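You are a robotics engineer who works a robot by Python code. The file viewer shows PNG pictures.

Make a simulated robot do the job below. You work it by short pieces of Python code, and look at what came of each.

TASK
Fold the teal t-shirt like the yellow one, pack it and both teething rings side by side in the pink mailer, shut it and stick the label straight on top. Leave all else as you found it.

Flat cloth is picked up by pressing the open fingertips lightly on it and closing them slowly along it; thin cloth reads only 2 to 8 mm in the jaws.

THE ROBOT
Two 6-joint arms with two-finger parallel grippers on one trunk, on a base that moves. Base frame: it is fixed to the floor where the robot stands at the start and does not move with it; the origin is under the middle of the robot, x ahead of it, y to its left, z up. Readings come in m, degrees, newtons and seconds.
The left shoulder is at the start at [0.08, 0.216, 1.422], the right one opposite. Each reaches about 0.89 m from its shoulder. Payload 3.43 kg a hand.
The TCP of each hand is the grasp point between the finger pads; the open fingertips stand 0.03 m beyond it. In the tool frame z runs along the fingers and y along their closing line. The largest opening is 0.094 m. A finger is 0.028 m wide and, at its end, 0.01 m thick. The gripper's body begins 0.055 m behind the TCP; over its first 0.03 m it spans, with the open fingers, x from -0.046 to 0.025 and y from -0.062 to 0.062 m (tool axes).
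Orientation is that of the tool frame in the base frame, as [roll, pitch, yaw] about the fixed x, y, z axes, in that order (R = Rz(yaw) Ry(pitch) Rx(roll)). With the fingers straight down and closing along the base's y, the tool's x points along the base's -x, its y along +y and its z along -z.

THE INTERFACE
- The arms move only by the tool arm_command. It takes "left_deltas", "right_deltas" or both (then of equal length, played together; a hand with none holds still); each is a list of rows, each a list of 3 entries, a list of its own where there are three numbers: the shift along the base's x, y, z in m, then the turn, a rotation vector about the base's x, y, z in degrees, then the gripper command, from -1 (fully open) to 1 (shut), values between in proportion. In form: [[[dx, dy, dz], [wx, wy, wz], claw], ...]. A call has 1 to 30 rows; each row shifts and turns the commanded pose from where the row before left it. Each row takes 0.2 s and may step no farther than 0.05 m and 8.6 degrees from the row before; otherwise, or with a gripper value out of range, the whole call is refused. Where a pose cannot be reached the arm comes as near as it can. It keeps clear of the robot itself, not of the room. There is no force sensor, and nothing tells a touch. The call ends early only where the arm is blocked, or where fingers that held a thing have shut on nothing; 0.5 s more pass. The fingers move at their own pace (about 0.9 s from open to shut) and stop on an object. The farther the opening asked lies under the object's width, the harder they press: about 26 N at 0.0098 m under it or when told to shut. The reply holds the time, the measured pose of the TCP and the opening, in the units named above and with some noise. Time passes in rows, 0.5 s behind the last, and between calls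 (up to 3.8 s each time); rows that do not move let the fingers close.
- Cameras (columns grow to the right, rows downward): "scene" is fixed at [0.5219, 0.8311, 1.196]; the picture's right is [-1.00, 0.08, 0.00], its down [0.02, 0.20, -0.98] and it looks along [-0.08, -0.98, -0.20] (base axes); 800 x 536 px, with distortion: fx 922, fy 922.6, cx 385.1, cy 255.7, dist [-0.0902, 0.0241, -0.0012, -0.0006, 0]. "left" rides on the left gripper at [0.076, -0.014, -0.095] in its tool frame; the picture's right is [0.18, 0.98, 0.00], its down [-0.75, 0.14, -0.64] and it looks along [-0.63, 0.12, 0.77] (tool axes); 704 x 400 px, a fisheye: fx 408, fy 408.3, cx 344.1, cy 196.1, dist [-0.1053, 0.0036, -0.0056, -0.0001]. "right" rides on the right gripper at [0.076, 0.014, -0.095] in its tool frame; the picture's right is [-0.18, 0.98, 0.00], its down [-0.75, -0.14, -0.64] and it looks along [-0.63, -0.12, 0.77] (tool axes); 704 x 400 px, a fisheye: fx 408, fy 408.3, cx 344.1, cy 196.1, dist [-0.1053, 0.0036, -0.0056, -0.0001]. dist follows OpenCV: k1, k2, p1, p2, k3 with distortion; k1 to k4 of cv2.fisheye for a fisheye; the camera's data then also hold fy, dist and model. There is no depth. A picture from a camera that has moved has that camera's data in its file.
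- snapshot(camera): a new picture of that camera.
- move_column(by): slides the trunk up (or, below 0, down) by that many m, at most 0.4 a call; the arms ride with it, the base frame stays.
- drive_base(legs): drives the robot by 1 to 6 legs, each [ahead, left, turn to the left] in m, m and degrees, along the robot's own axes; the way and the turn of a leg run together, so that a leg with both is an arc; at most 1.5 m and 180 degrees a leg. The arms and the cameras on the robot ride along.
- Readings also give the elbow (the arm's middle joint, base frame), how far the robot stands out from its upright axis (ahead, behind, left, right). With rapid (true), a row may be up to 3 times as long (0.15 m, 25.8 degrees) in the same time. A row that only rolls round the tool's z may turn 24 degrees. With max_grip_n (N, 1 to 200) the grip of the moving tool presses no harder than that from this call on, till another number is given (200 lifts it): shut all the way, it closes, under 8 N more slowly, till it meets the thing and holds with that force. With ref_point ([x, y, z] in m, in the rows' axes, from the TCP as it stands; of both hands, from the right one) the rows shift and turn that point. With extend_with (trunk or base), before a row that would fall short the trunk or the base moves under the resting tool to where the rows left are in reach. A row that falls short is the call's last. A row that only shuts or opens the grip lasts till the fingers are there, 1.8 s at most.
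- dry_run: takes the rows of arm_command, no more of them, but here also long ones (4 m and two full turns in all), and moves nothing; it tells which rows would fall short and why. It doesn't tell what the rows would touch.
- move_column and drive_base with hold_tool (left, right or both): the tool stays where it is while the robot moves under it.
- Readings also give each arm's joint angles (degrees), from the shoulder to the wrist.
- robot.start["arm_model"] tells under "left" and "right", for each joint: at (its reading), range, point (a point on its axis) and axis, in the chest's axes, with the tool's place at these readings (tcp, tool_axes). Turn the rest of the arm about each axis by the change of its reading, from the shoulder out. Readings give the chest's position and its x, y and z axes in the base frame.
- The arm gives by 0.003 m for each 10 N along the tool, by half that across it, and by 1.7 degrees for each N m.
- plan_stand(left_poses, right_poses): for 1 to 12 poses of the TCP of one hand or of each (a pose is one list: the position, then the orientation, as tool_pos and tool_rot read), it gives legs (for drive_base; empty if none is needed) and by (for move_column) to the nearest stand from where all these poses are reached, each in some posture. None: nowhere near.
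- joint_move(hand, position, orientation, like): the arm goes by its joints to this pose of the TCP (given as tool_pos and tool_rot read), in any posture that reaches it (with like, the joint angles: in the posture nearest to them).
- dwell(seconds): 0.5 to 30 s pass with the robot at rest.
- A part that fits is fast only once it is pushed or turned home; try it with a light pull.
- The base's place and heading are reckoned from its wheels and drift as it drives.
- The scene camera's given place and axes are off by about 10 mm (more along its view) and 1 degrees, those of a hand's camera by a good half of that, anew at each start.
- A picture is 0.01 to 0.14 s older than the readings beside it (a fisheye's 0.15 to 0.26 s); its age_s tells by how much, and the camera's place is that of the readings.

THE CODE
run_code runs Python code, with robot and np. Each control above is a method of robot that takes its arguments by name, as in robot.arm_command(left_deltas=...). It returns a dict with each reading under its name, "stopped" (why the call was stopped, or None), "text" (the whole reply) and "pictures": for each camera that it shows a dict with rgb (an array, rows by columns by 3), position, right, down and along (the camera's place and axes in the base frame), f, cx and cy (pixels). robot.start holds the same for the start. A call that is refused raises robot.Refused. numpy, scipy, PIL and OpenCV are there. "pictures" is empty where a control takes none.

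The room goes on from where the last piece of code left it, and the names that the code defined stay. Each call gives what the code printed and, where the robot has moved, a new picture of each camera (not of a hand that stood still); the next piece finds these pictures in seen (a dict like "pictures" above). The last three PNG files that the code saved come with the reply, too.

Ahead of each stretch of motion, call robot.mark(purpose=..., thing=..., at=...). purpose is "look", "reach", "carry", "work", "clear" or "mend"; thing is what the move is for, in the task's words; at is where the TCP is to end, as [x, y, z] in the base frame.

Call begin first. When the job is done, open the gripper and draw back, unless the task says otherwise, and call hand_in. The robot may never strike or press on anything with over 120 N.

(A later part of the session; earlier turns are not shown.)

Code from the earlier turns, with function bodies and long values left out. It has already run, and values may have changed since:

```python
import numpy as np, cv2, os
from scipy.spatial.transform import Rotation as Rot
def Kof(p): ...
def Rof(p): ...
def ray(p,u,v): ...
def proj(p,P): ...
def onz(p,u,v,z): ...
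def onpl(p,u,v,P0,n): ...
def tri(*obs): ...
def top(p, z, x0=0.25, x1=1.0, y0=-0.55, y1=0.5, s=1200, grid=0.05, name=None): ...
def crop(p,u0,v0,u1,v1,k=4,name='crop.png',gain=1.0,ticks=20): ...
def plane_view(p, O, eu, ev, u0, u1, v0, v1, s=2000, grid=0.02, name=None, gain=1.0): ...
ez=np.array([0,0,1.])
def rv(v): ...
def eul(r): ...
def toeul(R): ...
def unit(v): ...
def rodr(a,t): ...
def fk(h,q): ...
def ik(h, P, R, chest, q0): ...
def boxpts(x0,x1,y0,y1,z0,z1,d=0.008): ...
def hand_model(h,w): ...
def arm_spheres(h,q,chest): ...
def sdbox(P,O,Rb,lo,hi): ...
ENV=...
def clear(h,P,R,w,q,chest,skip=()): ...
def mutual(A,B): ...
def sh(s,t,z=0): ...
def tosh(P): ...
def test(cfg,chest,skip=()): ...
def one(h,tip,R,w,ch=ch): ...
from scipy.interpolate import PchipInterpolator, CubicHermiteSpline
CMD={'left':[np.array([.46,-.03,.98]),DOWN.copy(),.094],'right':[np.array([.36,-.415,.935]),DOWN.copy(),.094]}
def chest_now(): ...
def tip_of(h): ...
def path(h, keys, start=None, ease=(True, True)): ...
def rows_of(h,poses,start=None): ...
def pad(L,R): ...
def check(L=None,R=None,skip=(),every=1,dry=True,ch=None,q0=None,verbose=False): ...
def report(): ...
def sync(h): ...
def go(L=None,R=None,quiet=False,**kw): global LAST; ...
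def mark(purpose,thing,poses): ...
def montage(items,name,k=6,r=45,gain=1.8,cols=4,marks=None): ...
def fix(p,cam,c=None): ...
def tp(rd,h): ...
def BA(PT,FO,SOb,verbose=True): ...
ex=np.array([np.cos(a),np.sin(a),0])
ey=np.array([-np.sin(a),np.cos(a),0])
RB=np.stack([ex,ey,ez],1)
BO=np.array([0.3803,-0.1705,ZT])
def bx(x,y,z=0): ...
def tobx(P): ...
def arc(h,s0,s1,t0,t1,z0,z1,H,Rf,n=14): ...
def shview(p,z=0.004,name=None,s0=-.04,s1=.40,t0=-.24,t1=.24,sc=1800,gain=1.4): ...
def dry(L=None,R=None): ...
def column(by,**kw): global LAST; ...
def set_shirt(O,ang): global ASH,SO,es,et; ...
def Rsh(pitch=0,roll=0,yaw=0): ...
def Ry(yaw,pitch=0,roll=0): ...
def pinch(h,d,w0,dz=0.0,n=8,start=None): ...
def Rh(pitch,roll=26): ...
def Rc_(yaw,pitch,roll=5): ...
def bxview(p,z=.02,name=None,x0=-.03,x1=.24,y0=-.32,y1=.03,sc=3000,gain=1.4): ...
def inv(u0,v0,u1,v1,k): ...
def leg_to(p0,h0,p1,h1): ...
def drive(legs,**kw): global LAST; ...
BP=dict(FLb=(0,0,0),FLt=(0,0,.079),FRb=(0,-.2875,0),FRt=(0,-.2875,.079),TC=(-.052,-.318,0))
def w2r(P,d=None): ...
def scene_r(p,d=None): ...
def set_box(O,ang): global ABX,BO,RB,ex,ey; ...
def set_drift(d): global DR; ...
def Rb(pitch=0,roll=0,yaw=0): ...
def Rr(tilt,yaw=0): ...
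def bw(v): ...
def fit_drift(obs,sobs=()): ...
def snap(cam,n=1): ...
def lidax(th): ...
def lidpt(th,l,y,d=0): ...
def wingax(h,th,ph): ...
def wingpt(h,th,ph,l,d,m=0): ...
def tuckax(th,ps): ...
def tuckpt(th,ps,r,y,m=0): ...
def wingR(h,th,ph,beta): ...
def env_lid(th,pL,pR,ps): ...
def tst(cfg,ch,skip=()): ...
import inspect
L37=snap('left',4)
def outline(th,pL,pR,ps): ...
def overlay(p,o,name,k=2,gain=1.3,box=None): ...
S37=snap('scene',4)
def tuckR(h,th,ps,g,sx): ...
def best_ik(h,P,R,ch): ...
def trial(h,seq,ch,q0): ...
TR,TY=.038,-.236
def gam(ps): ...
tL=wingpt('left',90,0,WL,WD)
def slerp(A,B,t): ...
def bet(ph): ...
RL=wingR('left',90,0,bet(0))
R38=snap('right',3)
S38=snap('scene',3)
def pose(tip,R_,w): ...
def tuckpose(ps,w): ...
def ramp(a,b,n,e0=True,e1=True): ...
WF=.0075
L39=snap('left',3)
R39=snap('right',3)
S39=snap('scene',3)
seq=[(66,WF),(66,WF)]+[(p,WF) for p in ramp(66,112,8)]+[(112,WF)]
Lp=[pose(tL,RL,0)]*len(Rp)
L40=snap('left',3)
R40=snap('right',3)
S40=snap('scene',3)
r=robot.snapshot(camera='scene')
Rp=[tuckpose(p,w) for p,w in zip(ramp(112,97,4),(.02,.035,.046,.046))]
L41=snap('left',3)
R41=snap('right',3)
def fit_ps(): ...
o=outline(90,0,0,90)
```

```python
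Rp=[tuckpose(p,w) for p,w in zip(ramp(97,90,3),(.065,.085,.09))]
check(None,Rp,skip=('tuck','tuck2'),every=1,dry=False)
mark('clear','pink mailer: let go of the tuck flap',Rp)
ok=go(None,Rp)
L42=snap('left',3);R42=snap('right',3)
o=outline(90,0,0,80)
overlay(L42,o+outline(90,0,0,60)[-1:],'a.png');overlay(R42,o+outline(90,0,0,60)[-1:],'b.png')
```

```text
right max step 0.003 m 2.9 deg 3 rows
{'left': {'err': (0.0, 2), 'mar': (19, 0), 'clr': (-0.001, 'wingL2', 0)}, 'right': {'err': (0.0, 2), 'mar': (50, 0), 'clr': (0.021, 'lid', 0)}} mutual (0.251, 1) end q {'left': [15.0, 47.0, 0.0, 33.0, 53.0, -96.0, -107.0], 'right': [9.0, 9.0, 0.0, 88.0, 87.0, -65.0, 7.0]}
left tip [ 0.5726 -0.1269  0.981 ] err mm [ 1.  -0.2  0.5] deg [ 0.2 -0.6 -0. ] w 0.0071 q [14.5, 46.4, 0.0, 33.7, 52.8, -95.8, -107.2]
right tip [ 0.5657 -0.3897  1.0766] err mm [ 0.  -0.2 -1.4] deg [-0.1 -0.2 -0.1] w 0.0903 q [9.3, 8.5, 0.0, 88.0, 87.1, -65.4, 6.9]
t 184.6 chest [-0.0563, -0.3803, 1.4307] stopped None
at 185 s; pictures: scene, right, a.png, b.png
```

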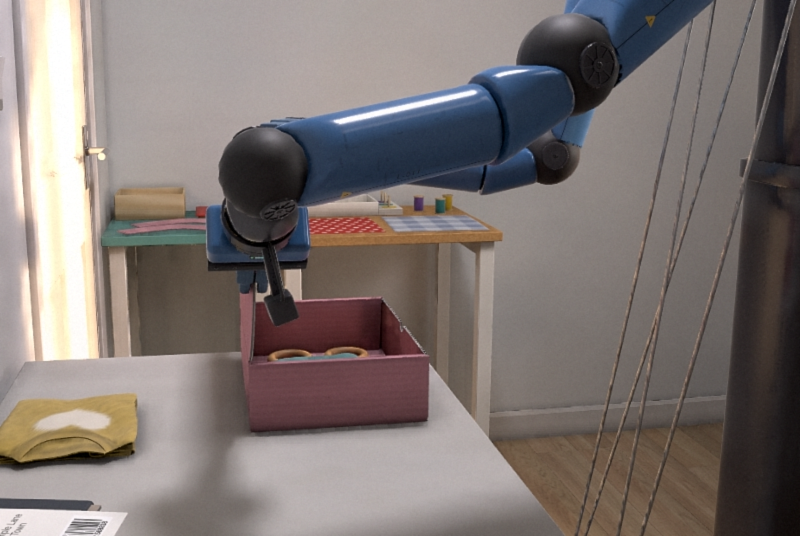

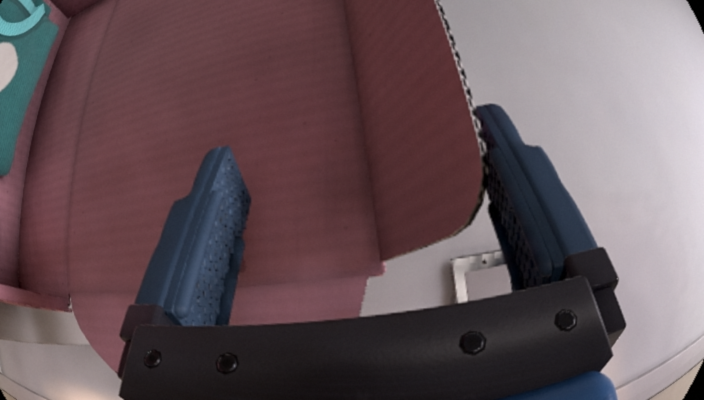

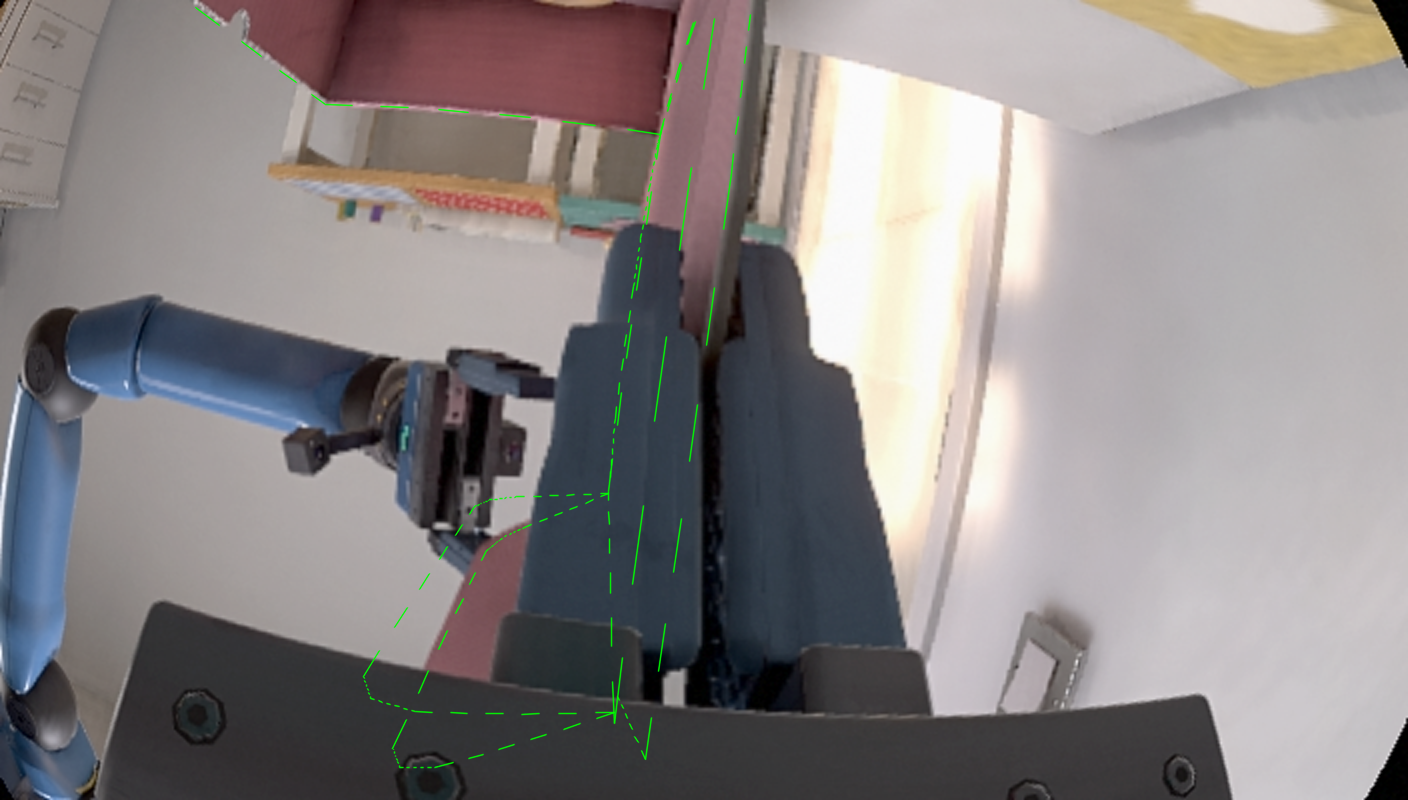

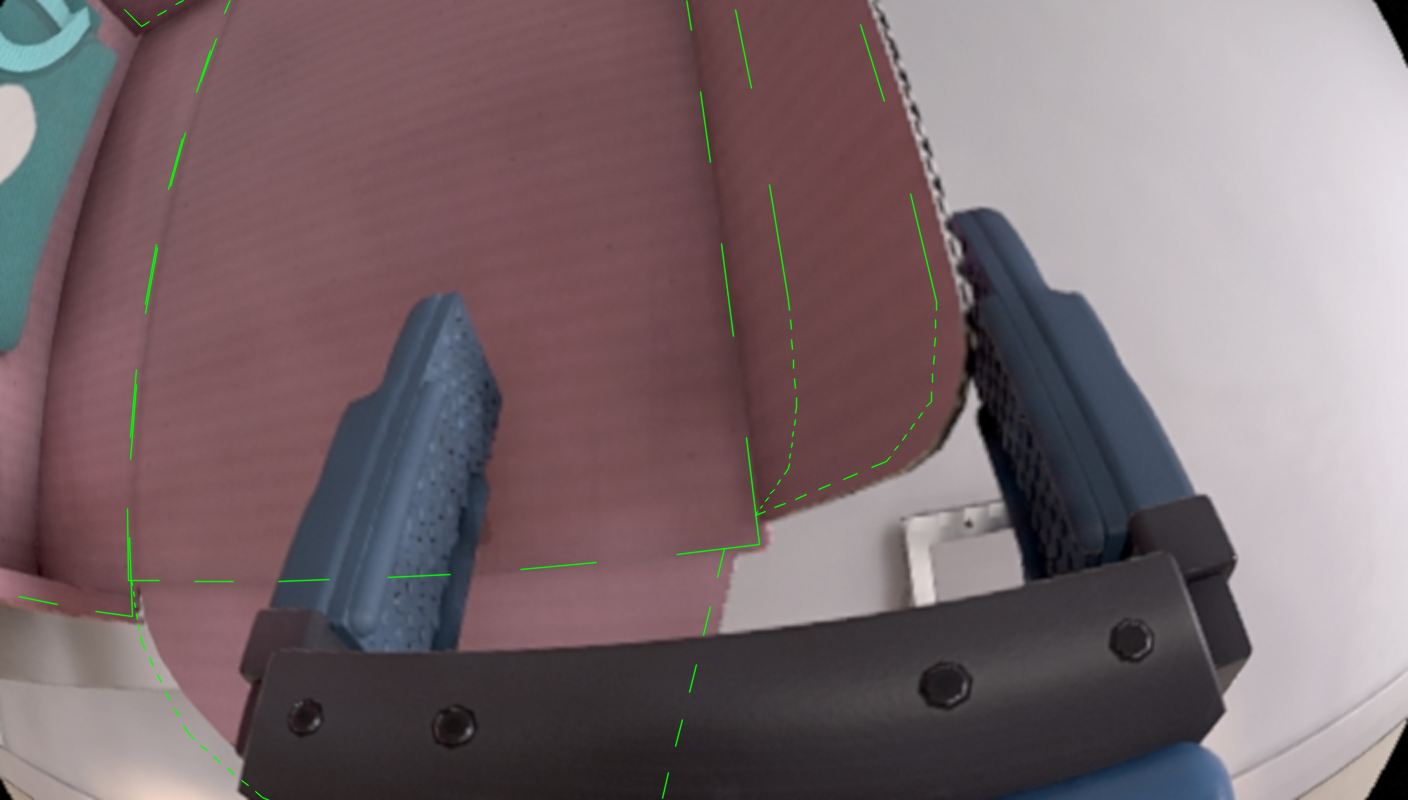

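```python
R42=snap('right',6);L42=snap('left',6);S42=snap('scene',4)
crop(R42,420,80,560,260,7,'a.png',1.9,20);crop(L42,180,160,300,340,7,'b.png',1.5,20);crop(R41,360,90,500,270,7,'c.png',1.9,20)
```

```text
at 185 s; pictures: a.png, b.png, c.png
```

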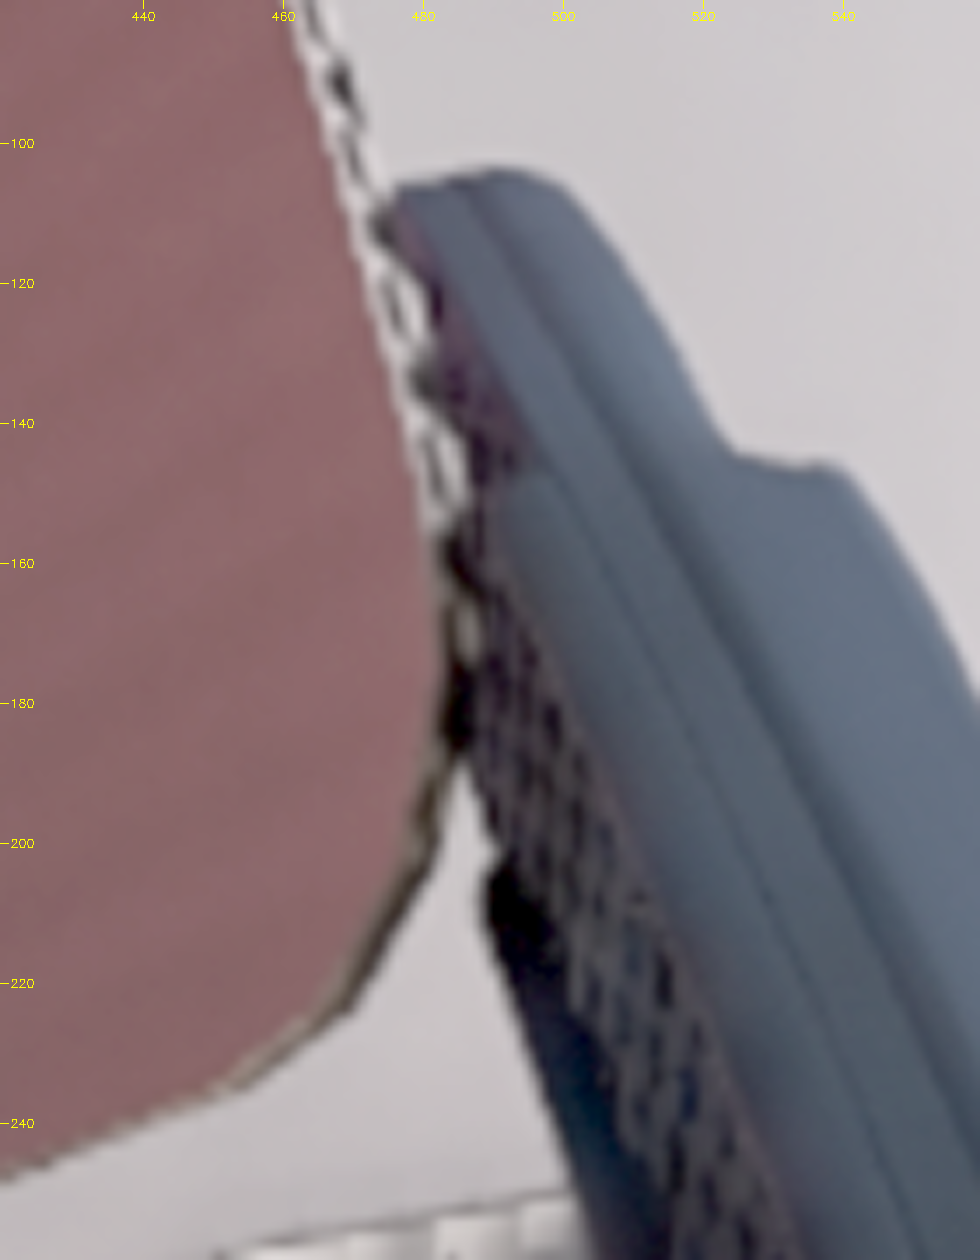

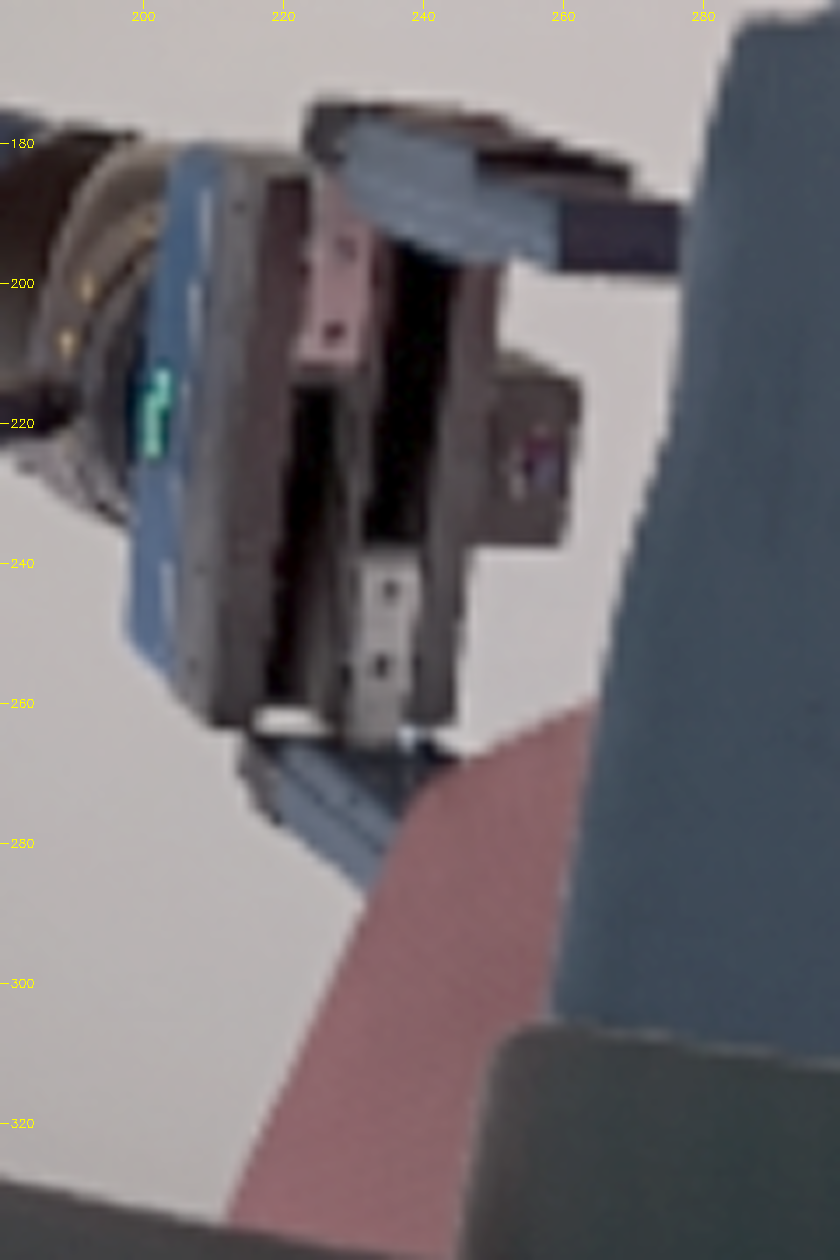

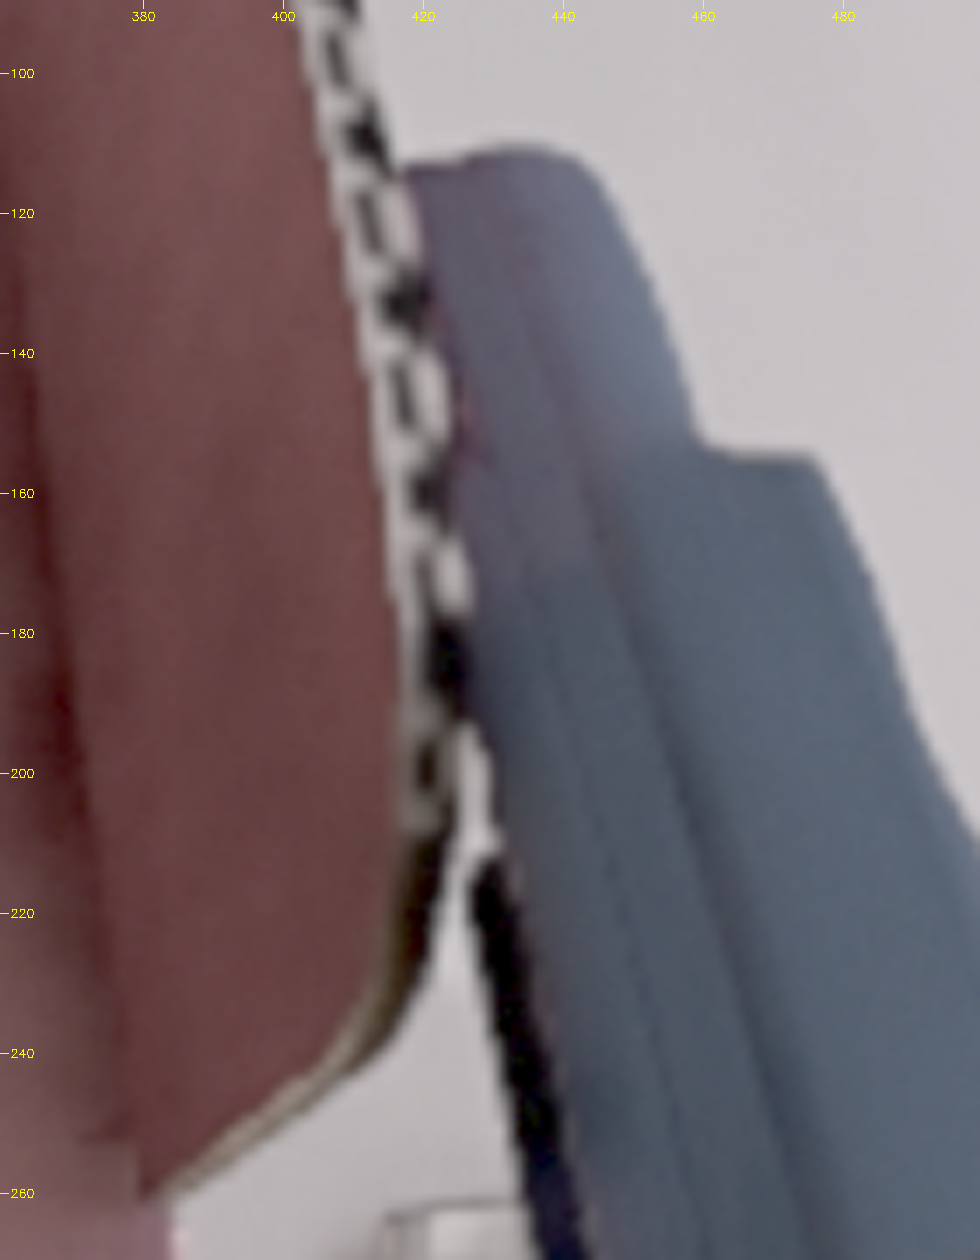

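```python
im1=plane_view(R42,lidpt(89.3,0,0)+.003*ex,-ey,ez,.2,.38,-.03,.23,s=4000,name='a.png',gain=1.8)
im2=plane_view(L37,lidpt(90,0,0),-ey,ez,-.09,.09,-.03,.23,s=4000,name='b.png',gain=1.4)
im3=plane_view(R40,lidpt(89.3,0,0)+.003*ex,-ey,ez,.2,.38,-.03,.23,s=4000,name='c.png',gain=1.8)
```

```text
at 185 s; pictures: a.png, b.png, c.png
```

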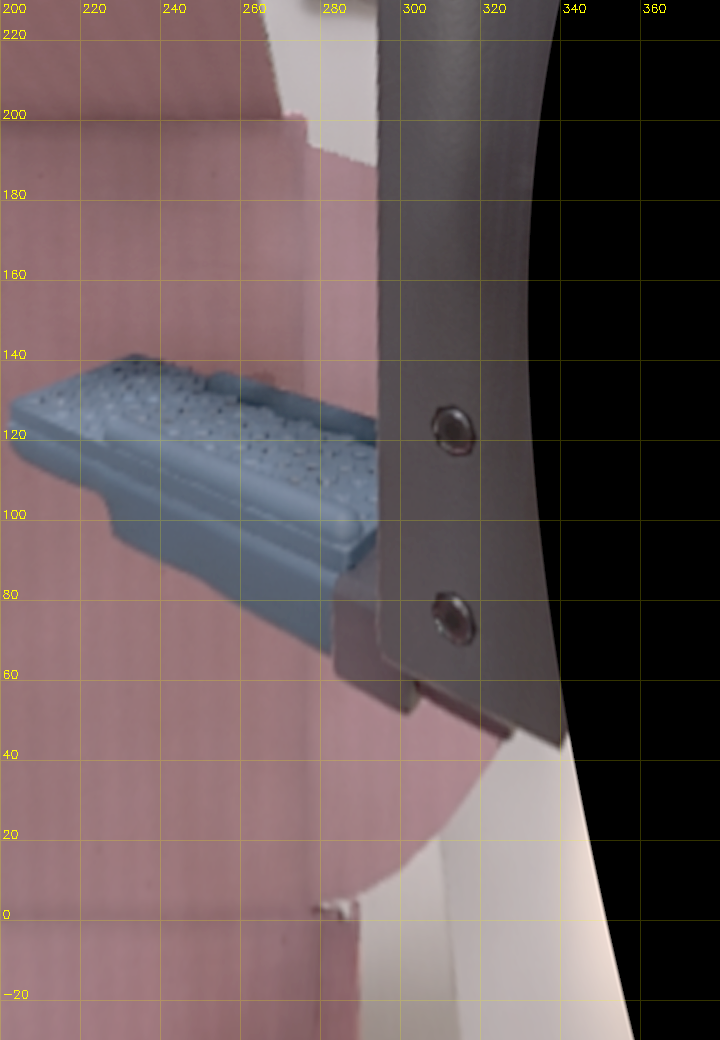

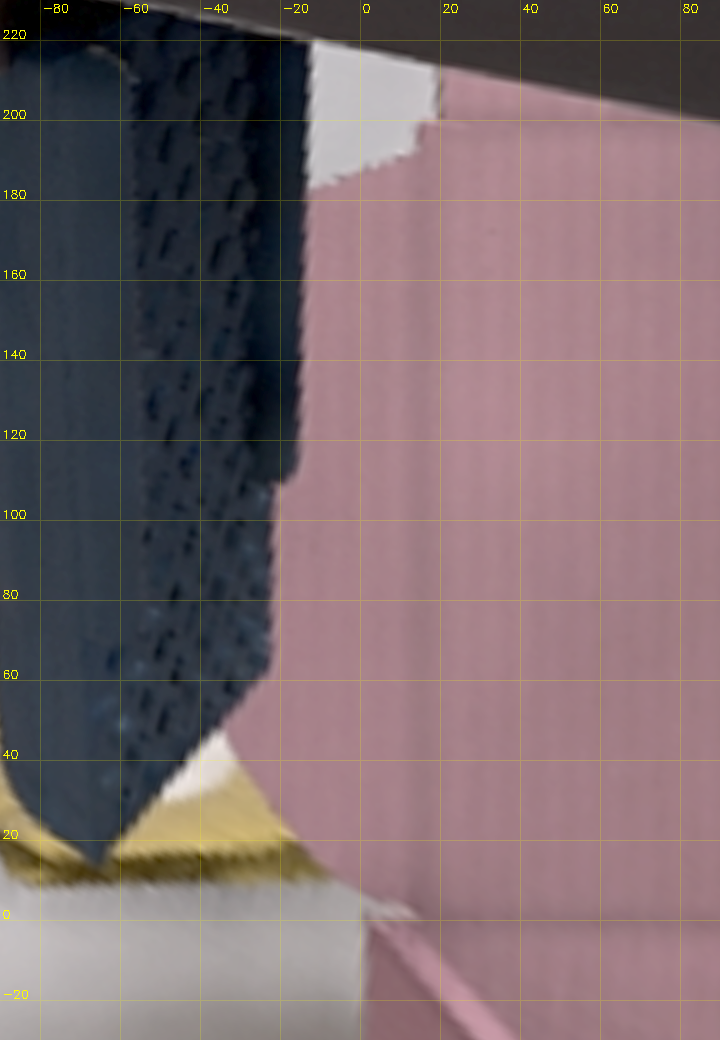

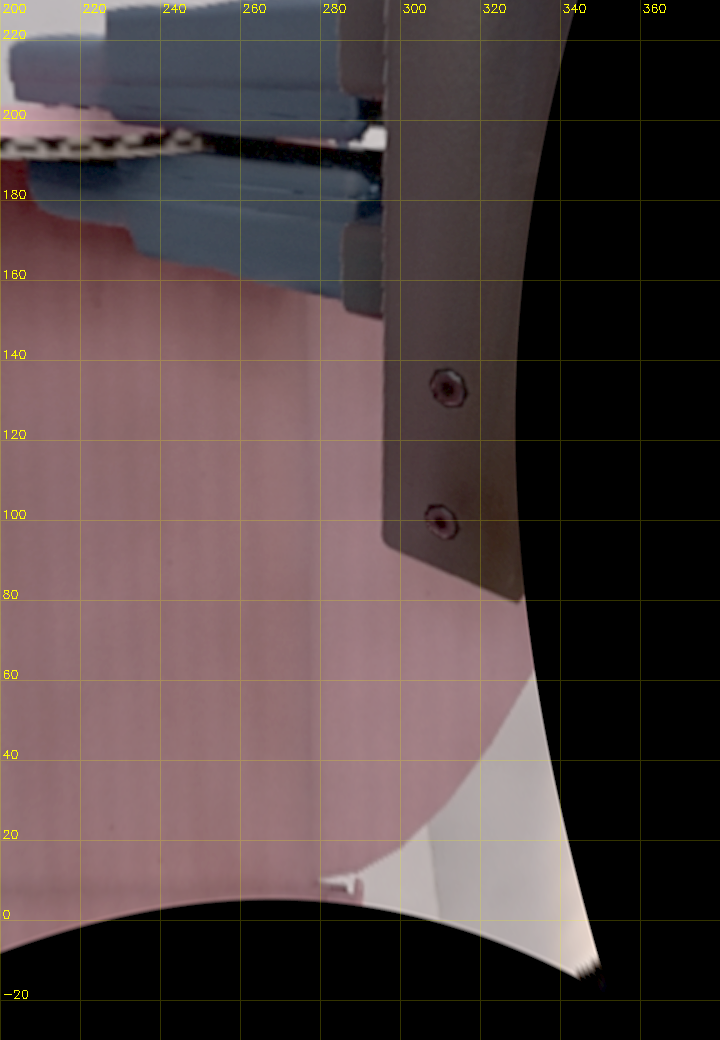

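```python
c0=chest_now()
for cz in(1.43,1.35):
  ch=(c0[0],c0[1],cz,c0[3])
  for ps0 in(50,78):
    for (l,d),bs in(((.102,.036),(64,58,50,42,38,35)),((.125,.040),(64,60,55,50,47,45))):
        print('cz',cz,'ps0',ps0,l,d)
        trial('left',[((th,b),wingpt('left',th,93,l,d),wingR('left',th,93,b),.012,(th,93,93,ps0)) for th,b in zip((90,80,70,60,55,50),bs)],ch,[-14,-3,0,106,-19,-41,20])
env_lid(90,0,0,55)
```

```text
cz 1.43 ps0 50 0.102 0.036
   (90, 64) [-16, -3, 102, -26, -40, 29] e0.000 m45 {'wingL1': 0.004, 'wingL2': 0.004, 'wingL0': 0.004, 'lid': 0.027}
   (80, 58) [-17, -6, 102, -33, -34, 37] e0.000 m45 {'wingL2': 0.004, 'wingL1': 0.004, 'wingL0': 0.004, 'lid': 0.026}
   (70, 50) [-17, -9, 101, -40, -30, 44] e0.000 m46 {'wingL1': 0.004, 'wingL2': 0.004, 'wingL0': 0.004, 'lid': 0.025}
   (60, 42) [-18, -11, 99, -49, -26, 54] e0.000 m48 {'wingL1': 0.004, 'wingL2': 0.004, 'wingL0': 0.004, 'lid': 0.023}
   (55, 38) [-18, -12, 98, -55, -24, 60] e0.000 m49 {'wingL2': 0.004, 'wingL1': 0.004, 'wingL0': 0.004, 'lid': 0.023}
   (50, 35) [-19, -12, 96, -66, -22, 72] e0.000 m51 {'wingL1': 0.004, 'wingL2': 0.004, 'wingL0': 0.004, 'tuck2': 0.019}
cz 1.43 ps0 50 0.125 0.04
   (90, 64) [-16, -3, 107, -24, -44, 27] e0.000 m40 {'wingL1': 0.004, 'wingL2': 0.004, 'wingL0': 0.005, 'lid': 0.031}
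   (80, 60) [-17, -8, 106, -34, -34, 37] e0.000 m41 {'wingL2': 0.004, 'wingL1': 0.004, 'wingL0': 0.005, 'lid': 0.031}
   (70, 55) [-19, -12, 104, -50, -27, 53] e0.000 m43 {'wingL2': 0.004, 'wingL1': 0.004, 'wingL0': 0.004, 'lid': 0.03}
   (60, 50) [-20, -14, 99, -75, -23, 79] e0.000 m48 {'wingL1': 0.004, 'wingL2': 0.004, 'wingL0': 0.004, 'lid': 0.029}
   (55, 47) [-21, -15, 97, -88, -22, 92] e0.000 m50 {'wingL1': 0.004, 'wingL2': 0.004, 'wingL0': 0.004, 'lid': 0.028}
   (50, 45) [-21, -15, 93, -105, -24, 110] e0.000 m51 {'wingL2': 0.004, 'wingL1': 0.004, 'wingL0': 0.004, 'tuck2': 0.026}
cz 1.43 ps0 78 0.102 0.036
   (90, 64) [-16, -3, 102, -26, -40, 29] e0.000 m45 {'wingL1': 0.004, 'wingL2': 0.004, 'wingL0': 0.004, 'lid': 0.027}
   (80, 58) [-17, -6, 102, -33, -34, 37] e0.000 m45 {'wingL2': 0.004, 'wingL1': 0.004, 'wingL0': 0.004, 'lid': 0.026}
   (70, 50) [-17, -9, 101, -40, -30, 44] e0.000 m46 {'wingL1': 0.004, 'wingL2': 0.004, 'wingL0': 0.004, 'tuck2': 0.017}
   (60, 42) [-18, -11, 99, -49, -26, 54] e0.000 m48 {'tuck2': 0.004, 'wingL1': 0.004, 'wingL2': 0.004, 'wingL0': 0.004}
   (55, 38) [-18, -12, 98, -55, -24, 60] e0.000 m49 {'tuck2': 0.001, 'wingL2': 0.004, 'wingL1': 0.004, 'wingL0': 0.004}
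   (50, 35) [-19, -12, 96, -66, -22, 72] e0.000 m51 {'tuck2': -0.001, 'tuck': 0.003, 'wingL1': 0.004, 'wingL2': 0.004}
cz 1.43 ps0 78 0.125 0.04
   (90, 64) [-16, -3, 107, -24, -44, 27] e0.000 m40 {'wingL1': 0.004, 'wingL2': 0.004, 'wingL0': 0.005, 'lid': 0.031}
   (80, 60) [-17, -8, 106, -34, -34, 37] e0.000 m41 {'wingL2': 0.004, 'wingL1': 0.004, 'wingL0': 0.005, 'tuck2': 0.028}
   (70, 55) [-19, -12, 104, -50, -27, 53] e0.000 m43 {'wingL2': 0.004, 'wingL1': 0.004, 'wingL0': 0.004, 'tuck2': 0.021}
   (60, 50) [-20, -14, 99, -75, -23, 79] e0.000 m48 {'wingL1': 0.004, 'wingL2': 0.004, 'wingL0': 0.004, 'tuck2': 0.014}
   (55, 47) [-21, -15, 97, -88, -22, 92] e0.000 m50 {'wingL1': 0.004, 'wingL2': 0.004, 'wingL0': 0.004, 'tuck2': 0.011}
   (50, 45) [-21, -15, 93, -105, -24, 110] e0.000 m51 {'wingL2': 0.004, 'wingL1': 0.004, 'wingL0': 0.004, 'tuck2': 0.01}
cz 1.35 ps0 50 0.102 0.036
   (90, 64) [-16, 0, 114, -21, -53, 21] e0.000 m33 {'wingL1': 0.004, 'wingL2': 0.004, 'wingL0': 0.004, 'lid': 0.027}
   (80, 58) [-17, -5, 115, -25, -46, 26] e0.000 m32 {'wingL2': 0.004, 'wingL1': 0.004, 'wingL0': 0.004, 'lid': 0.026}
   (70, 50) [-17, -8, 115, -28, -42, 30] e0.000 m32 {'wingL1': 0.004, 'wingL2': 0.004, 'wingL0': 0.004, 'lid': 0.025}
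   (60, 42) [-18, -11, 114, -33, -37, 36] e0.000 m33 {'wingL1': 0.004, 'wingL2': 0.004, 'wingL0': 0.004, 'lid': 0.023}
   (55, 38) [-18, -13, 113, -36, -34, 39] e0.000 m34 {'wingL2': 0.004, 'wingL1': 0.004, 'wingL0': 0.004, 'lid': 0.023}
   (50, 35) [-19, -14, 111, -42, -30, 45] e0.000 m36 {'wingL1': 0.004, 'wingL2': 0.004, 'wingL0': 0.004, 'tuck2': 0.019}
cz 1.35 ps0 50 0.125 0.04
   (90, 64) [-16, 0, 118, -20, -57, 19] e0.000 m29 {'wingL1': 0.004, 'wingL2': 0.004, 'wingL0': 0.005, 'lid': 0.031}
   (80, 60) [-17, -6, 119, -26, -47, 26] e0.000 m28 {'wingL2': 0.004, 'wingL1': 0.004, 'wingL0': 0.005, 'lid': 0.031}
   (70, 55) [-19, -11, 118, -34, -38, 35] e0.000 m29 {'wingL2': 0.004, 'wingL1': 0.004, 'wingL0': 0.004, 'lid': 0.03}
   (60, 50) [-20, -15, 115, -49, -30, 50] e0.000 m32 {'wingL1': 0.004, 'wingL2': 0.004, 'wingL0': 0.004, 'lid': 0.029}
   (55, 47) [-21, -16, 113, -58, -27, 60] e0.000 m34 {'wingL1': 0.004, 'wingL2': 0.004, 'wingL0': 0.004, 'lid': 0.028}
   (50, 45) [-21, -17, 110, -72, -24, 75] e0.000 m37 {'wingL2': 0.004, 'wingL1': 0.004, 'wingL0': 0.004, 'tuck2': 0.026}
cz 1.35 ps0 78 0.102 0.036
   (90, 64) [-16, 0, 114, -21, -53, 21] e0.000 m33 {'wingL1': 0.004, 'wingL2': 0.004, 'wingL0': 0.004, 'lid': 0.027}
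   (80, 58) [-17, -5, 115, -25, -46, 26] e0.000 m32 {'wingL2': 0.004, 'wingL1': 0.004, 'wingL0': 0.004, 'lid': 0.026}
   (70, 50) [-17, -8, 115, -28, -42, 30] e0.000 m32 {'wingL1': 0.004, 'wingL2': 0.004, 'wingL0': 0.004, 'tuck2': 0.017}
   (60, 42) [-18, -11, 114, -33, -37, 36] e0.000 m33 {'tuck2': 0.004, 'wingL1': 0.004, 'wingL2': 0.004, 'wingL0': 0.004}
   (55, 38) [-18, -13, 113, -36, -34, 39] e0.000 m34 {'tuck2': 0.001, 'wingL2': 0.004, 'wingL1': 0.004, 'wingL0': 0.004}
   (50, 35) [-19, -14, 111, -42, -30, 45] e0.000 m36 {'tuck2': -0.001, 'tuck': 0.003, 'wingL1': 0.004, 'wingL2': 0.004}
cz 1.35 ps0 78 0.125 0.04
   (90, 64) [-16, 0, 118, -20, -57, 19] e0.000 m29 {'wingL1': 0.004, 'wingL2': 0.004, 'wingL0': 0.005, 'lid': 0.031}
   (80, 60) [-17, -6, 119, -26, -47, 26] e0.000 m28 {'wingL2': 0.004, 'wingL1': 0.004, 'wingL0': 0.005, 'tuck2': 0.028}
   (70, 55) [-19, -11, 118, -34, -38, 35] e0.000 m29 {'wingL2': 0.004, 'wingL1': 0.004, 'wingL0': 0.004, 'tuck2': 0.021}
   (60, 50) [-20, -15, 115, -49, -30, 50] e0.000 m32 {'wingL1': 0.004, 'wingL2': 0.004, 'wingL0': 0.004, 'tuck2': 0.014}
   (55, 47) [-21, -16, 113, -58, -27, 60] e0.000 m34 {'wingL1': 0.004, 'wingL2': 0.004, 'wingL0': 0.004, 'tuck2': 0.011}
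   (50, 45) [-21, -17, 110, -72, -24, 75] e0.000 m37 {'wingL2': 0.004, 'wingL1': 0.004, 'wingL0': 0.004, 'tuck2': 0.01}
at 185 s; pictures: none, as the robot has not moved
```

```python
def shift(p0,p1,u,v,r=10):
    a=cv2.cvtColor(p0['rgb'],cv2.COLOR_RGB2GRAY).astype(np.float32);b=cv2.cvtColor(p1['rgb'],cv2.COLOR_RGB2GRAY).astype(np.float32)
    u=int(round(u));v=int(round(v));t=a[v-r:v+r+1,u-r:u+r+1];m=14
    res=cv2.matchTemplate(b[v-r-m:v+r+m+1,u-r-m:u+r+m+1],t,cv2.TM_CCOEFF_NORMED);j,i=np.unravel_index(res.argmax(),res.shape)
    f=lambda l,c,r_:0.5*(l-r_)/(l-2*c+r_)
    return np.array([i-m+f(*res[j,i-1:i+2]),j-m+f(*res[j-1:j+2,i])]),res.max()
BP['BLb']=(.203,0,0)
for k in('FLb','FLt','FRt','BLb'):
    uv=proj(S37,bx(*BP[k]))[0];print(k,uv.round(1),shift(S38,S42,*uv,7),(proj(S37,bx(*BP[k])+.001*ex)[0]-uv).round(2))
for k in('wallL','wallR','wallF'): print(k,ENV[k][2],ENV[k][3])
```

```text
FLb [429.3 420.6] (array([-2.99127908,  0.87417288]), np.float32(0.9955628)) [-0.83  0.06]
FLt [430.4 356. ] (array([-2.69022489,  0.64024043]), np.float32(0.6981772)) [-0.84  0.05]
FRt [382.4 296.8] (array([-0.9938939 ,  0.03635039]), np.float32(0.9715889)) [-0.68  0.03]
BLb [254.4 432.4] (array([-3.11170613,  0.01702042]), np.float32(0.9901152)) [-0.89  0.06]
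wallL [0, -0.009, 0] [0.203, 0, 0.079]
wallR [0, -0.288, 0] [0.203, -0.279, 0.079]
wallF [0, -0.288, 0] [0.003, 0, 0.079]
at 185 s; pictures: none, as the robot has not moved
```

```python
def move_box(dx,dy,da):
    set_box(bx(dx,dy,0),ABX+da)
    for k in('wallL','wallR','wallF'): ENV[k]=(BO,RB,ENV[k][2],ENV[k][3])
move_box(.0035,.0012,-.4);env_lid(88.5,0,0,55)
crop(R38,0,130,260,400,5,'a.png',1.5,20);crop(S38,540,0,800,536,2,'b.png',1.3,20)
```

```text
at 185 s; pictures: a.png, b.png
```

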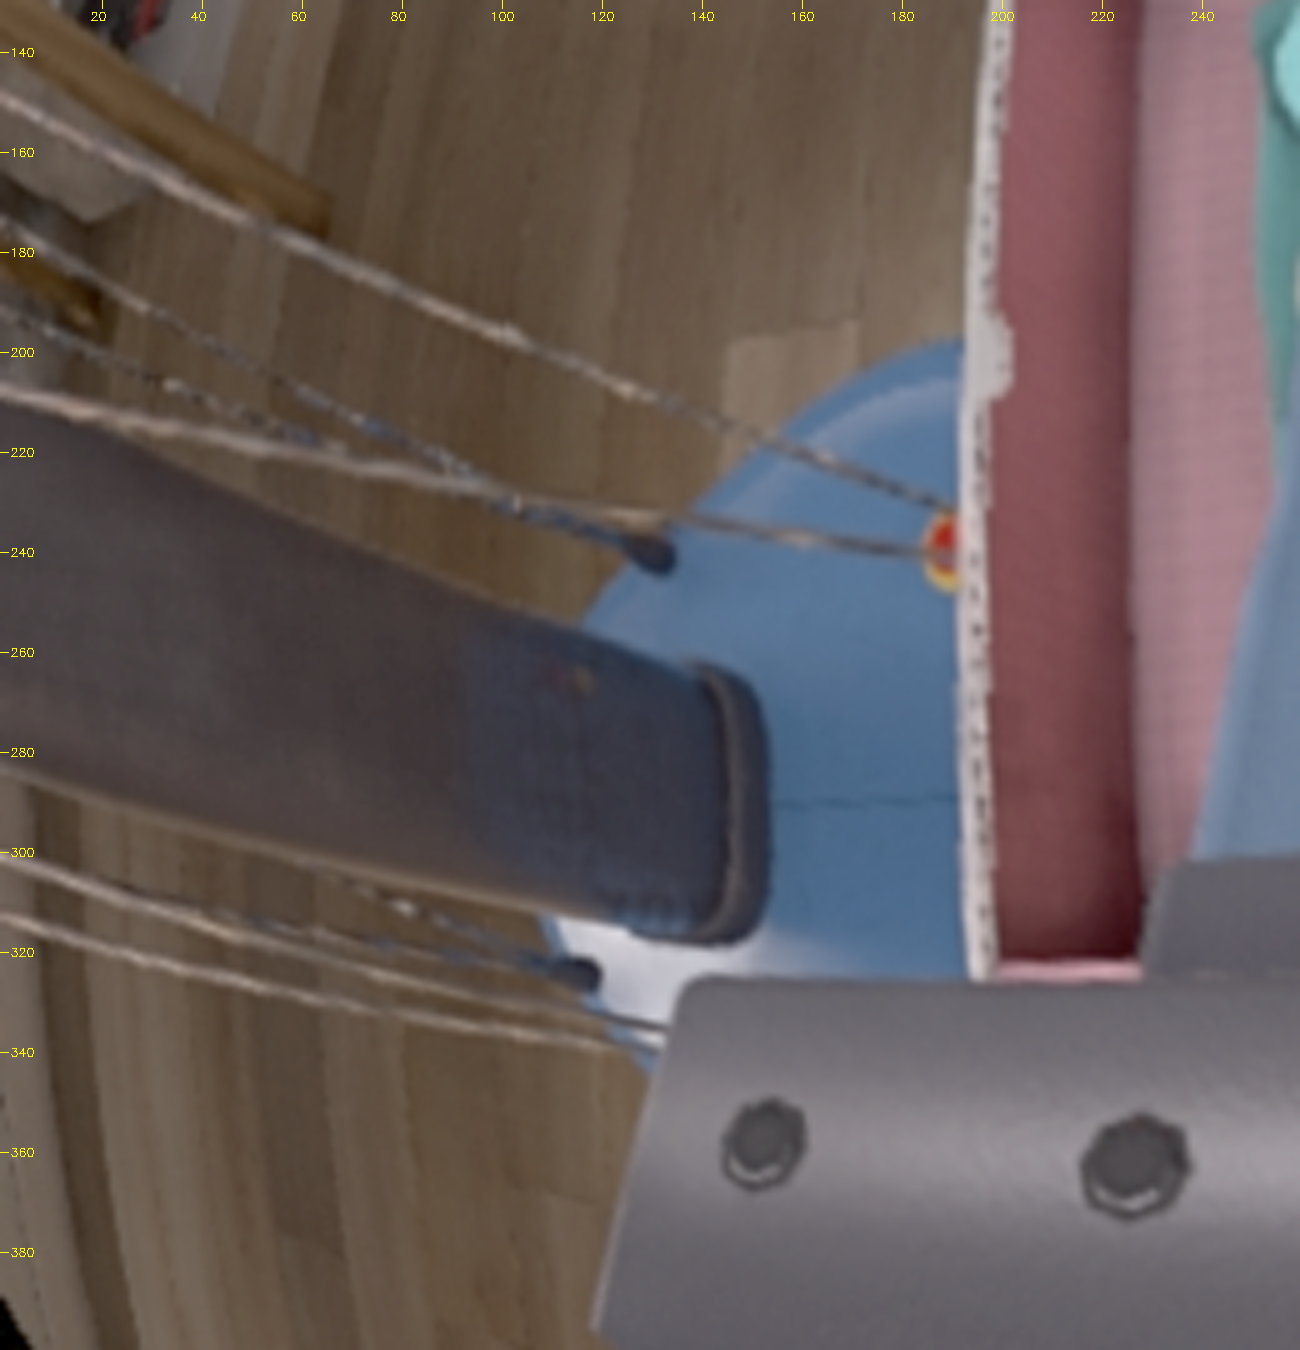

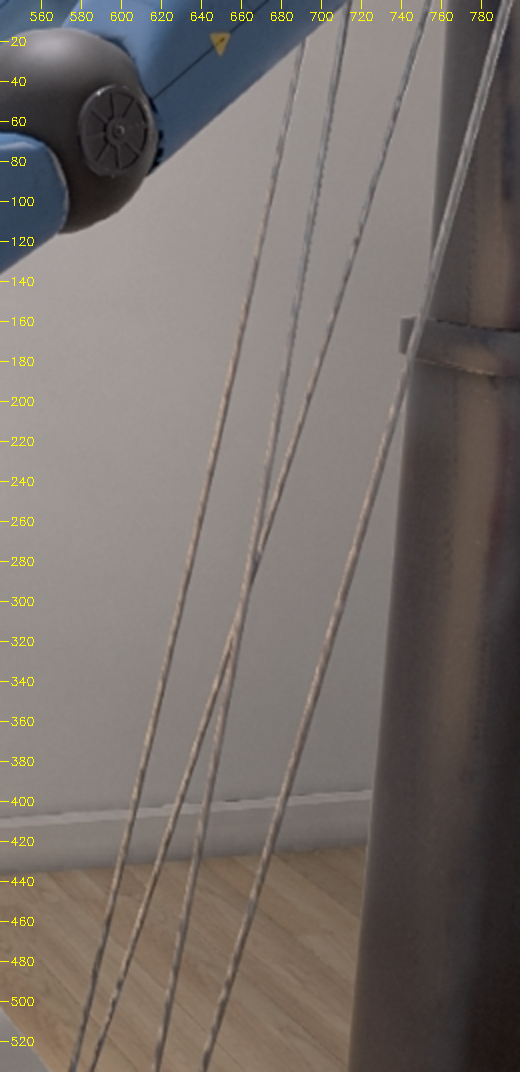

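```python
def pl(p,a,b):
    n=np.cross(np.ravel(ray(p,*a)),np.ravel(ray(p,*b)));n/=np.linalg.norm(n);return n,n@p['position']
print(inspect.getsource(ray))
Rr_={'A':((0,149),(188,231)),'B':((0,208),(184,240)),'C':((0,301),(132,335)),'D':((0,313),(130,340))}
Sr_={1:((692,20),(576,532)),2:((712,0),(618,532)),3:((755,0),(585,532)),4:((796,0),(642,532))}
c0=chest_now();Rc=rv([0,0,c0[3]])
def rodat(a,s,z):
    n1,d1=pl(R38,*Rr_[a]);n2,d2=pl(S38,*Sr_[s]);return np.linalg.solve(np.array([n1,n2,[0,0,1]]),[d1,d2,z])
for a,s in(('A',2),('A',4),('B',2),('B',4),('C',1),('C',3),('D',1),('D',3)):
    print(a,s,[(Rc.T@(rodat(a,s,z)-[c0[0],c0[1],0])).round(3).tolist() for z in(.3,.95,1.3)])
```

```text
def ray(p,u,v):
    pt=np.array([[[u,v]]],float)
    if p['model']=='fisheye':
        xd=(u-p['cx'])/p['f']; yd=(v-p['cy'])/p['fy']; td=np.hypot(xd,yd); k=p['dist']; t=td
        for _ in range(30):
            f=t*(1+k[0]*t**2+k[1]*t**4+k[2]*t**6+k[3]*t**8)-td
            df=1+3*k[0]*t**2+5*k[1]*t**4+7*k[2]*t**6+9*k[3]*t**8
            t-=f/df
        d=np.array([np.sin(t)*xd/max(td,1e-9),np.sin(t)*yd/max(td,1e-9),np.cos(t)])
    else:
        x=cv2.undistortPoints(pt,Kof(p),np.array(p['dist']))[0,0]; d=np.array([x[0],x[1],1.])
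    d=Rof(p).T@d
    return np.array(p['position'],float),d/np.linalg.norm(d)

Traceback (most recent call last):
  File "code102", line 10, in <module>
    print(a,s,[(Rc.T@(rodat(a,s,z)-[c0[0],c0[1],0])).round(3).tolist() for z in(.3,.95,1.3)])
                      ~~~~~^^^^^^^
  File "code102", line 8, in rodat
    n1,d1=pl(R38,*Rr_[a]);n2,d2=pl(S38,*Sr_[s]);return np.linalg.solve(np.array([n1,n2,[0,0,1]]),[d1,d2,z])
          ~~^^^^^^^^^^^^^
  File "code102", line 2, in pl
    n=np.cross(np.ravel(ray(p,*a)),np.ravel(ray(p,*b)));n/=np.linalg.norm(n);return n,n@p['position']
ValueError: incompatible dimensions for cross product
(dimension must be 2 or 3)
at 185 s; pictures: none, as the robot has not moved
```

```python
def pl(p,a,b):
    n=np.cross(ray(p,*a)[1],ray(p,*b)[1]);n/=np.linalg.norm(n);return n,n@p['position']
for a,s in(('A',2),('A',4),('B',2),('B',4),('C',1),('C',3),('D',1),('D',3)):
    print(a,s,[(Rc.T@(rodat(a,s,z)-[c0[0],c0[1],0])).round(3).tolist() for z in(.3,.95,1.3)])
```

```text
A 2 [[0.223, 0.119, 0.3], [0.133, 0.097, 0.95], [0.084, 0.085, 1.3]]
A 4 [[0.223, 0.119, 0.3], [0.073, 0.122, 0.95], [-0.008, 0.124, 1.3]]
B 2 [[0.222, 0.119, 0.3], [0.09, 0.024, 0.95], [0.019, -0.028, 1.3]]
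B 4 [[0.223, 0.119, 0.3], [0.016, 0.039, 0.95], [-0.095, -0.004, 1.3]]
C 1 [[0.154, -0.147, 0.3], [0.053, -0.121, 0.95], [-0.002, -0.107, 1.3]]
C 3 [[0.154, -0.147, 0.3], [-0.006, -0.117, 0.95], [-0.093, -0.101, 1.3]]
D 1 [[0.152, -0.15, 0.3], [0.041, -0.142, 0.95], [-0.018, -0.137, 1.3]]
D 3 [[0.152, -0.15, 0.3], [-0.021, -0.14, 0.95], [-0.114, -0.135, 1.3]]
at 185 s; pictures: none, as the robot has not moved
```

```python
TH=88.5;GL,GD,GB=.120,.039,48
RW=wingR('right',TH,0,GB);tW=wingpt('right',TH,0,GL,GD)
t0=tip_of('right');R0=CMD['right'][1];print(tobx(t0),tobx(tW),np.degrees(Rot.from_matrix(RW@R0.T).magnitude()))
Rp=path('right',[(4,t0-.05*R0[:,2]-.012*ey,slerp(R0,RW,.12),.08),(10,bx(.145,-.365,.262),slerp(R0,RW,.62),.05),(15,tW-.072*RW[:,2]-.006*ex-.006*ey,RW,.045),(20,tW,RW,.02)])
env_lid(TH,0,0,55);check(None,Rp,verbose=True,skip=('wingL0','wingL1','wingL2'))
env_lid(TH,0,0,20);check(None,Rp,dry=False,skip=('wingL0','wingL1','wingL2'))
```

```text
[ 0.1627 -0.2361  0.278 ] [ 0.1994 -0.3145  0.1985] 113.00571796282578
right max step 0.020 m 11.4 deg 20 rows
0 right [ 11.   8.   0.  89.  87. -68.   6.] 0.0 tuck2 0.004
1 right [ 13.   8.   0.  89.  87. -72.   4.] 0.0 tuck2 0.002
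2 right [ 16.   9.   0.  88.  87. -77.   0.] 0.0 tuck2 0.012
3 right [ 18.  11.   0.  87.  87. -82.  -4.] 0.0 tuck2 0.027
4 right [ 21.  13.   0.  84.  87. -87. -10.] 0.0 wingR1 0.039
5 right [ 22.  17.   0.  80.  85. -93. -18.] 0.0 wingR2 0.034
6 right [ 24.  21.   0.  75.  83. -99. -27.] 0.0 wingR2 0.029
7 right [  24.   25.    0.   71.   79. -104.  -37.] 0.0 wingR2 0.029
8 right [  24.   29.    0.   67.   75. -107.  -47.] 0.0 wingR2 0.032
9 right [  24.   32.    0.   65.   71. -109.  -56.] 0.0 wingR2 0.032
10 right [  23.   34.    0.   63.   66. -111.  -66.] 0.0 wingR2 0.028
11 right [  21.   37.    0.   61.   60. -111.  -76.] 0.0 wingR2 0.027
12 right [  20.   40.    0.   60.   55. -111.  -85.] 0.0 wingR2 0.026
13 right [  19.   41.    0.   59.   51. -110.  -92.] 0.0 wingR2 0.027
14 right [  18.   42.    0.   58.   49. -109.  -95.] 0.0 wingR2 0.027
15 right [  18.   41.    0.   57.   49. -108.  -96.] 0.0 wingR2 0.021
16 right [  17.   41.    0.   56.   48. -106.  -96.] 0.0 wingR2 0.012
17 right [  15.   40.    0.   55.   48. -103.  -97.] 0.0 wingR2 0.011
18 right [  13.   40.    0.   54.   48. -101.  -97.] 0.0 wingR2 0.01
19 right [  12.   40.    0.   53.   48. -100.  -97.] 0.0 wingR1 0.008
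{'left': {'err': (0.0, 19), 'mar': (19, 0), 'clr': (0.028, 'lid', 0)}, 'right': {'err': (0.0, 19), 'mar': (4, 10), 'clr': (0.002, 'tuck2', 1)}} mutual (0.261, 0) end q {'left': [15.0, 47.0, 0.0, 33.0, 53.0, -96.0, -107.0], 'right': [12.0, 40.0, 0.0, 53.0, 48.0, -100.0, -97.0]}
DRY: every row is in reach
right max step 0.020 m 11.4 deg 20 rows
{'left': {'err': (0.0, 19), 'mar': (19, 0), 'clr': (0.028, 'lid', 0)}, 'right': {'err': (0.0, 19), 'mar': (4, 10), 'clr': (0.006, 'tuck2', 0)}} mutual (0.261, 0) end q {'left': [15.0, 47.0, 0.0, 33.0, 53.0, -96.0, -107.0], 'right': [12.0, 40.0, 0.0, 53.0, 48.0, -100.0, -97.0]}
at 185 s; pictures: scene
```

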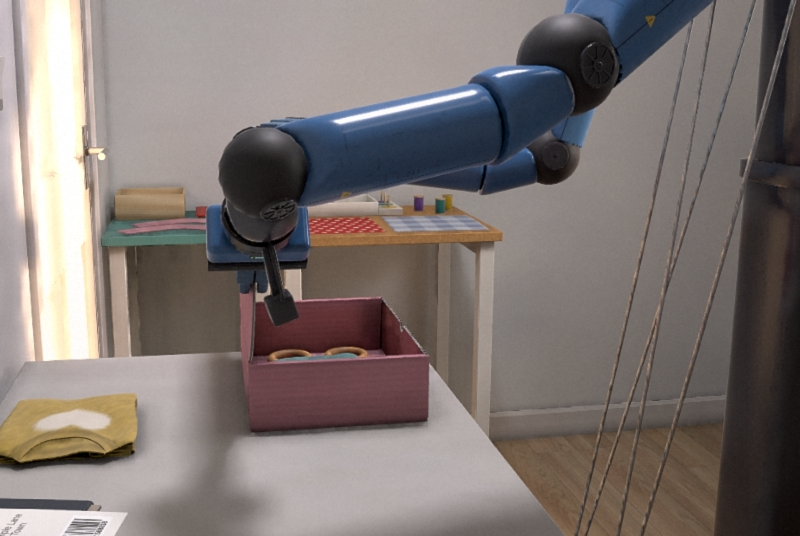

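```python
Rp=path('right',[(4,t0-.05*R0[:,2]-.012*ey,slerp(R0,RW,.14),.08),(11,bx(.145,-.368,.262),slerp(R0,RW,.60),.05),(18,tW-.072*RW[:,2]-.006*ex-.006*ey,slerp(R0,RW,.985),.045),(23,tW,RW,.02)])
env_lid(TH,0,0,55);check(None,Rp,skip=('wingL0','wingL1','wingL2','tuck2'))
mark('reach','pink mailer: right wing',Rp)
ok=go(None,Rp)
L43=snap('left',3);R43=snap('right',3);S43=snap('scene',3)
o=outline(TH,0,0,50)+outline(TH,0,0,25)[-1:]+outline(TH,0,0,0)[-1:]
overlay(L43,o,'a.png');overlay(R43,o,'b.png');overlay(S43,o,'c.png',3,box=(100,20,500,460))
```

```text
right max step 0.021 m 8.2 deg 23 rows
{'left': {'err': (0.0, 22), 'mar': (19, 0), 'clr': (0.028, 'lid', 0)}, 'right': {'err': (0.0, 22), 'mar': (4, 12), 'clr': (0.008, 'wingR1', 22)}} mutual (0.261, 0) end q {'left': [15.0, 47.0, 0.0, 33.0, 53.0, -96.0, -107.0], 'right': [12.0, 40.0, 0.0, 53.0, 48.0, -100.0, -97.0]}
DRY: every row is in reach
left tip [ 0.5726 -0.1269  0.981 ] err mm [ 1.  -0.2  0.5] deg [ 0.2 -0.5 -0. ] w 0.0069 q [14.5, 46.4, 0.0, 33.7, 52.8, -95.8, -107.1]
right tip [ 0.6106 -0.4636  0.9967] err mm [-0.5 -0.5 -1.7] deg [-0.1  0.1  0.1] w 0.0204 q [12.5, 39.8, 0.0, 52.9, 47.7, -99.8, -97.0]
t 189.8 chest [-0.0563, -0.3805, 1.4307] stopped None
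at 190 s; pictures: scene, right, a.png, b.png, c.png
```

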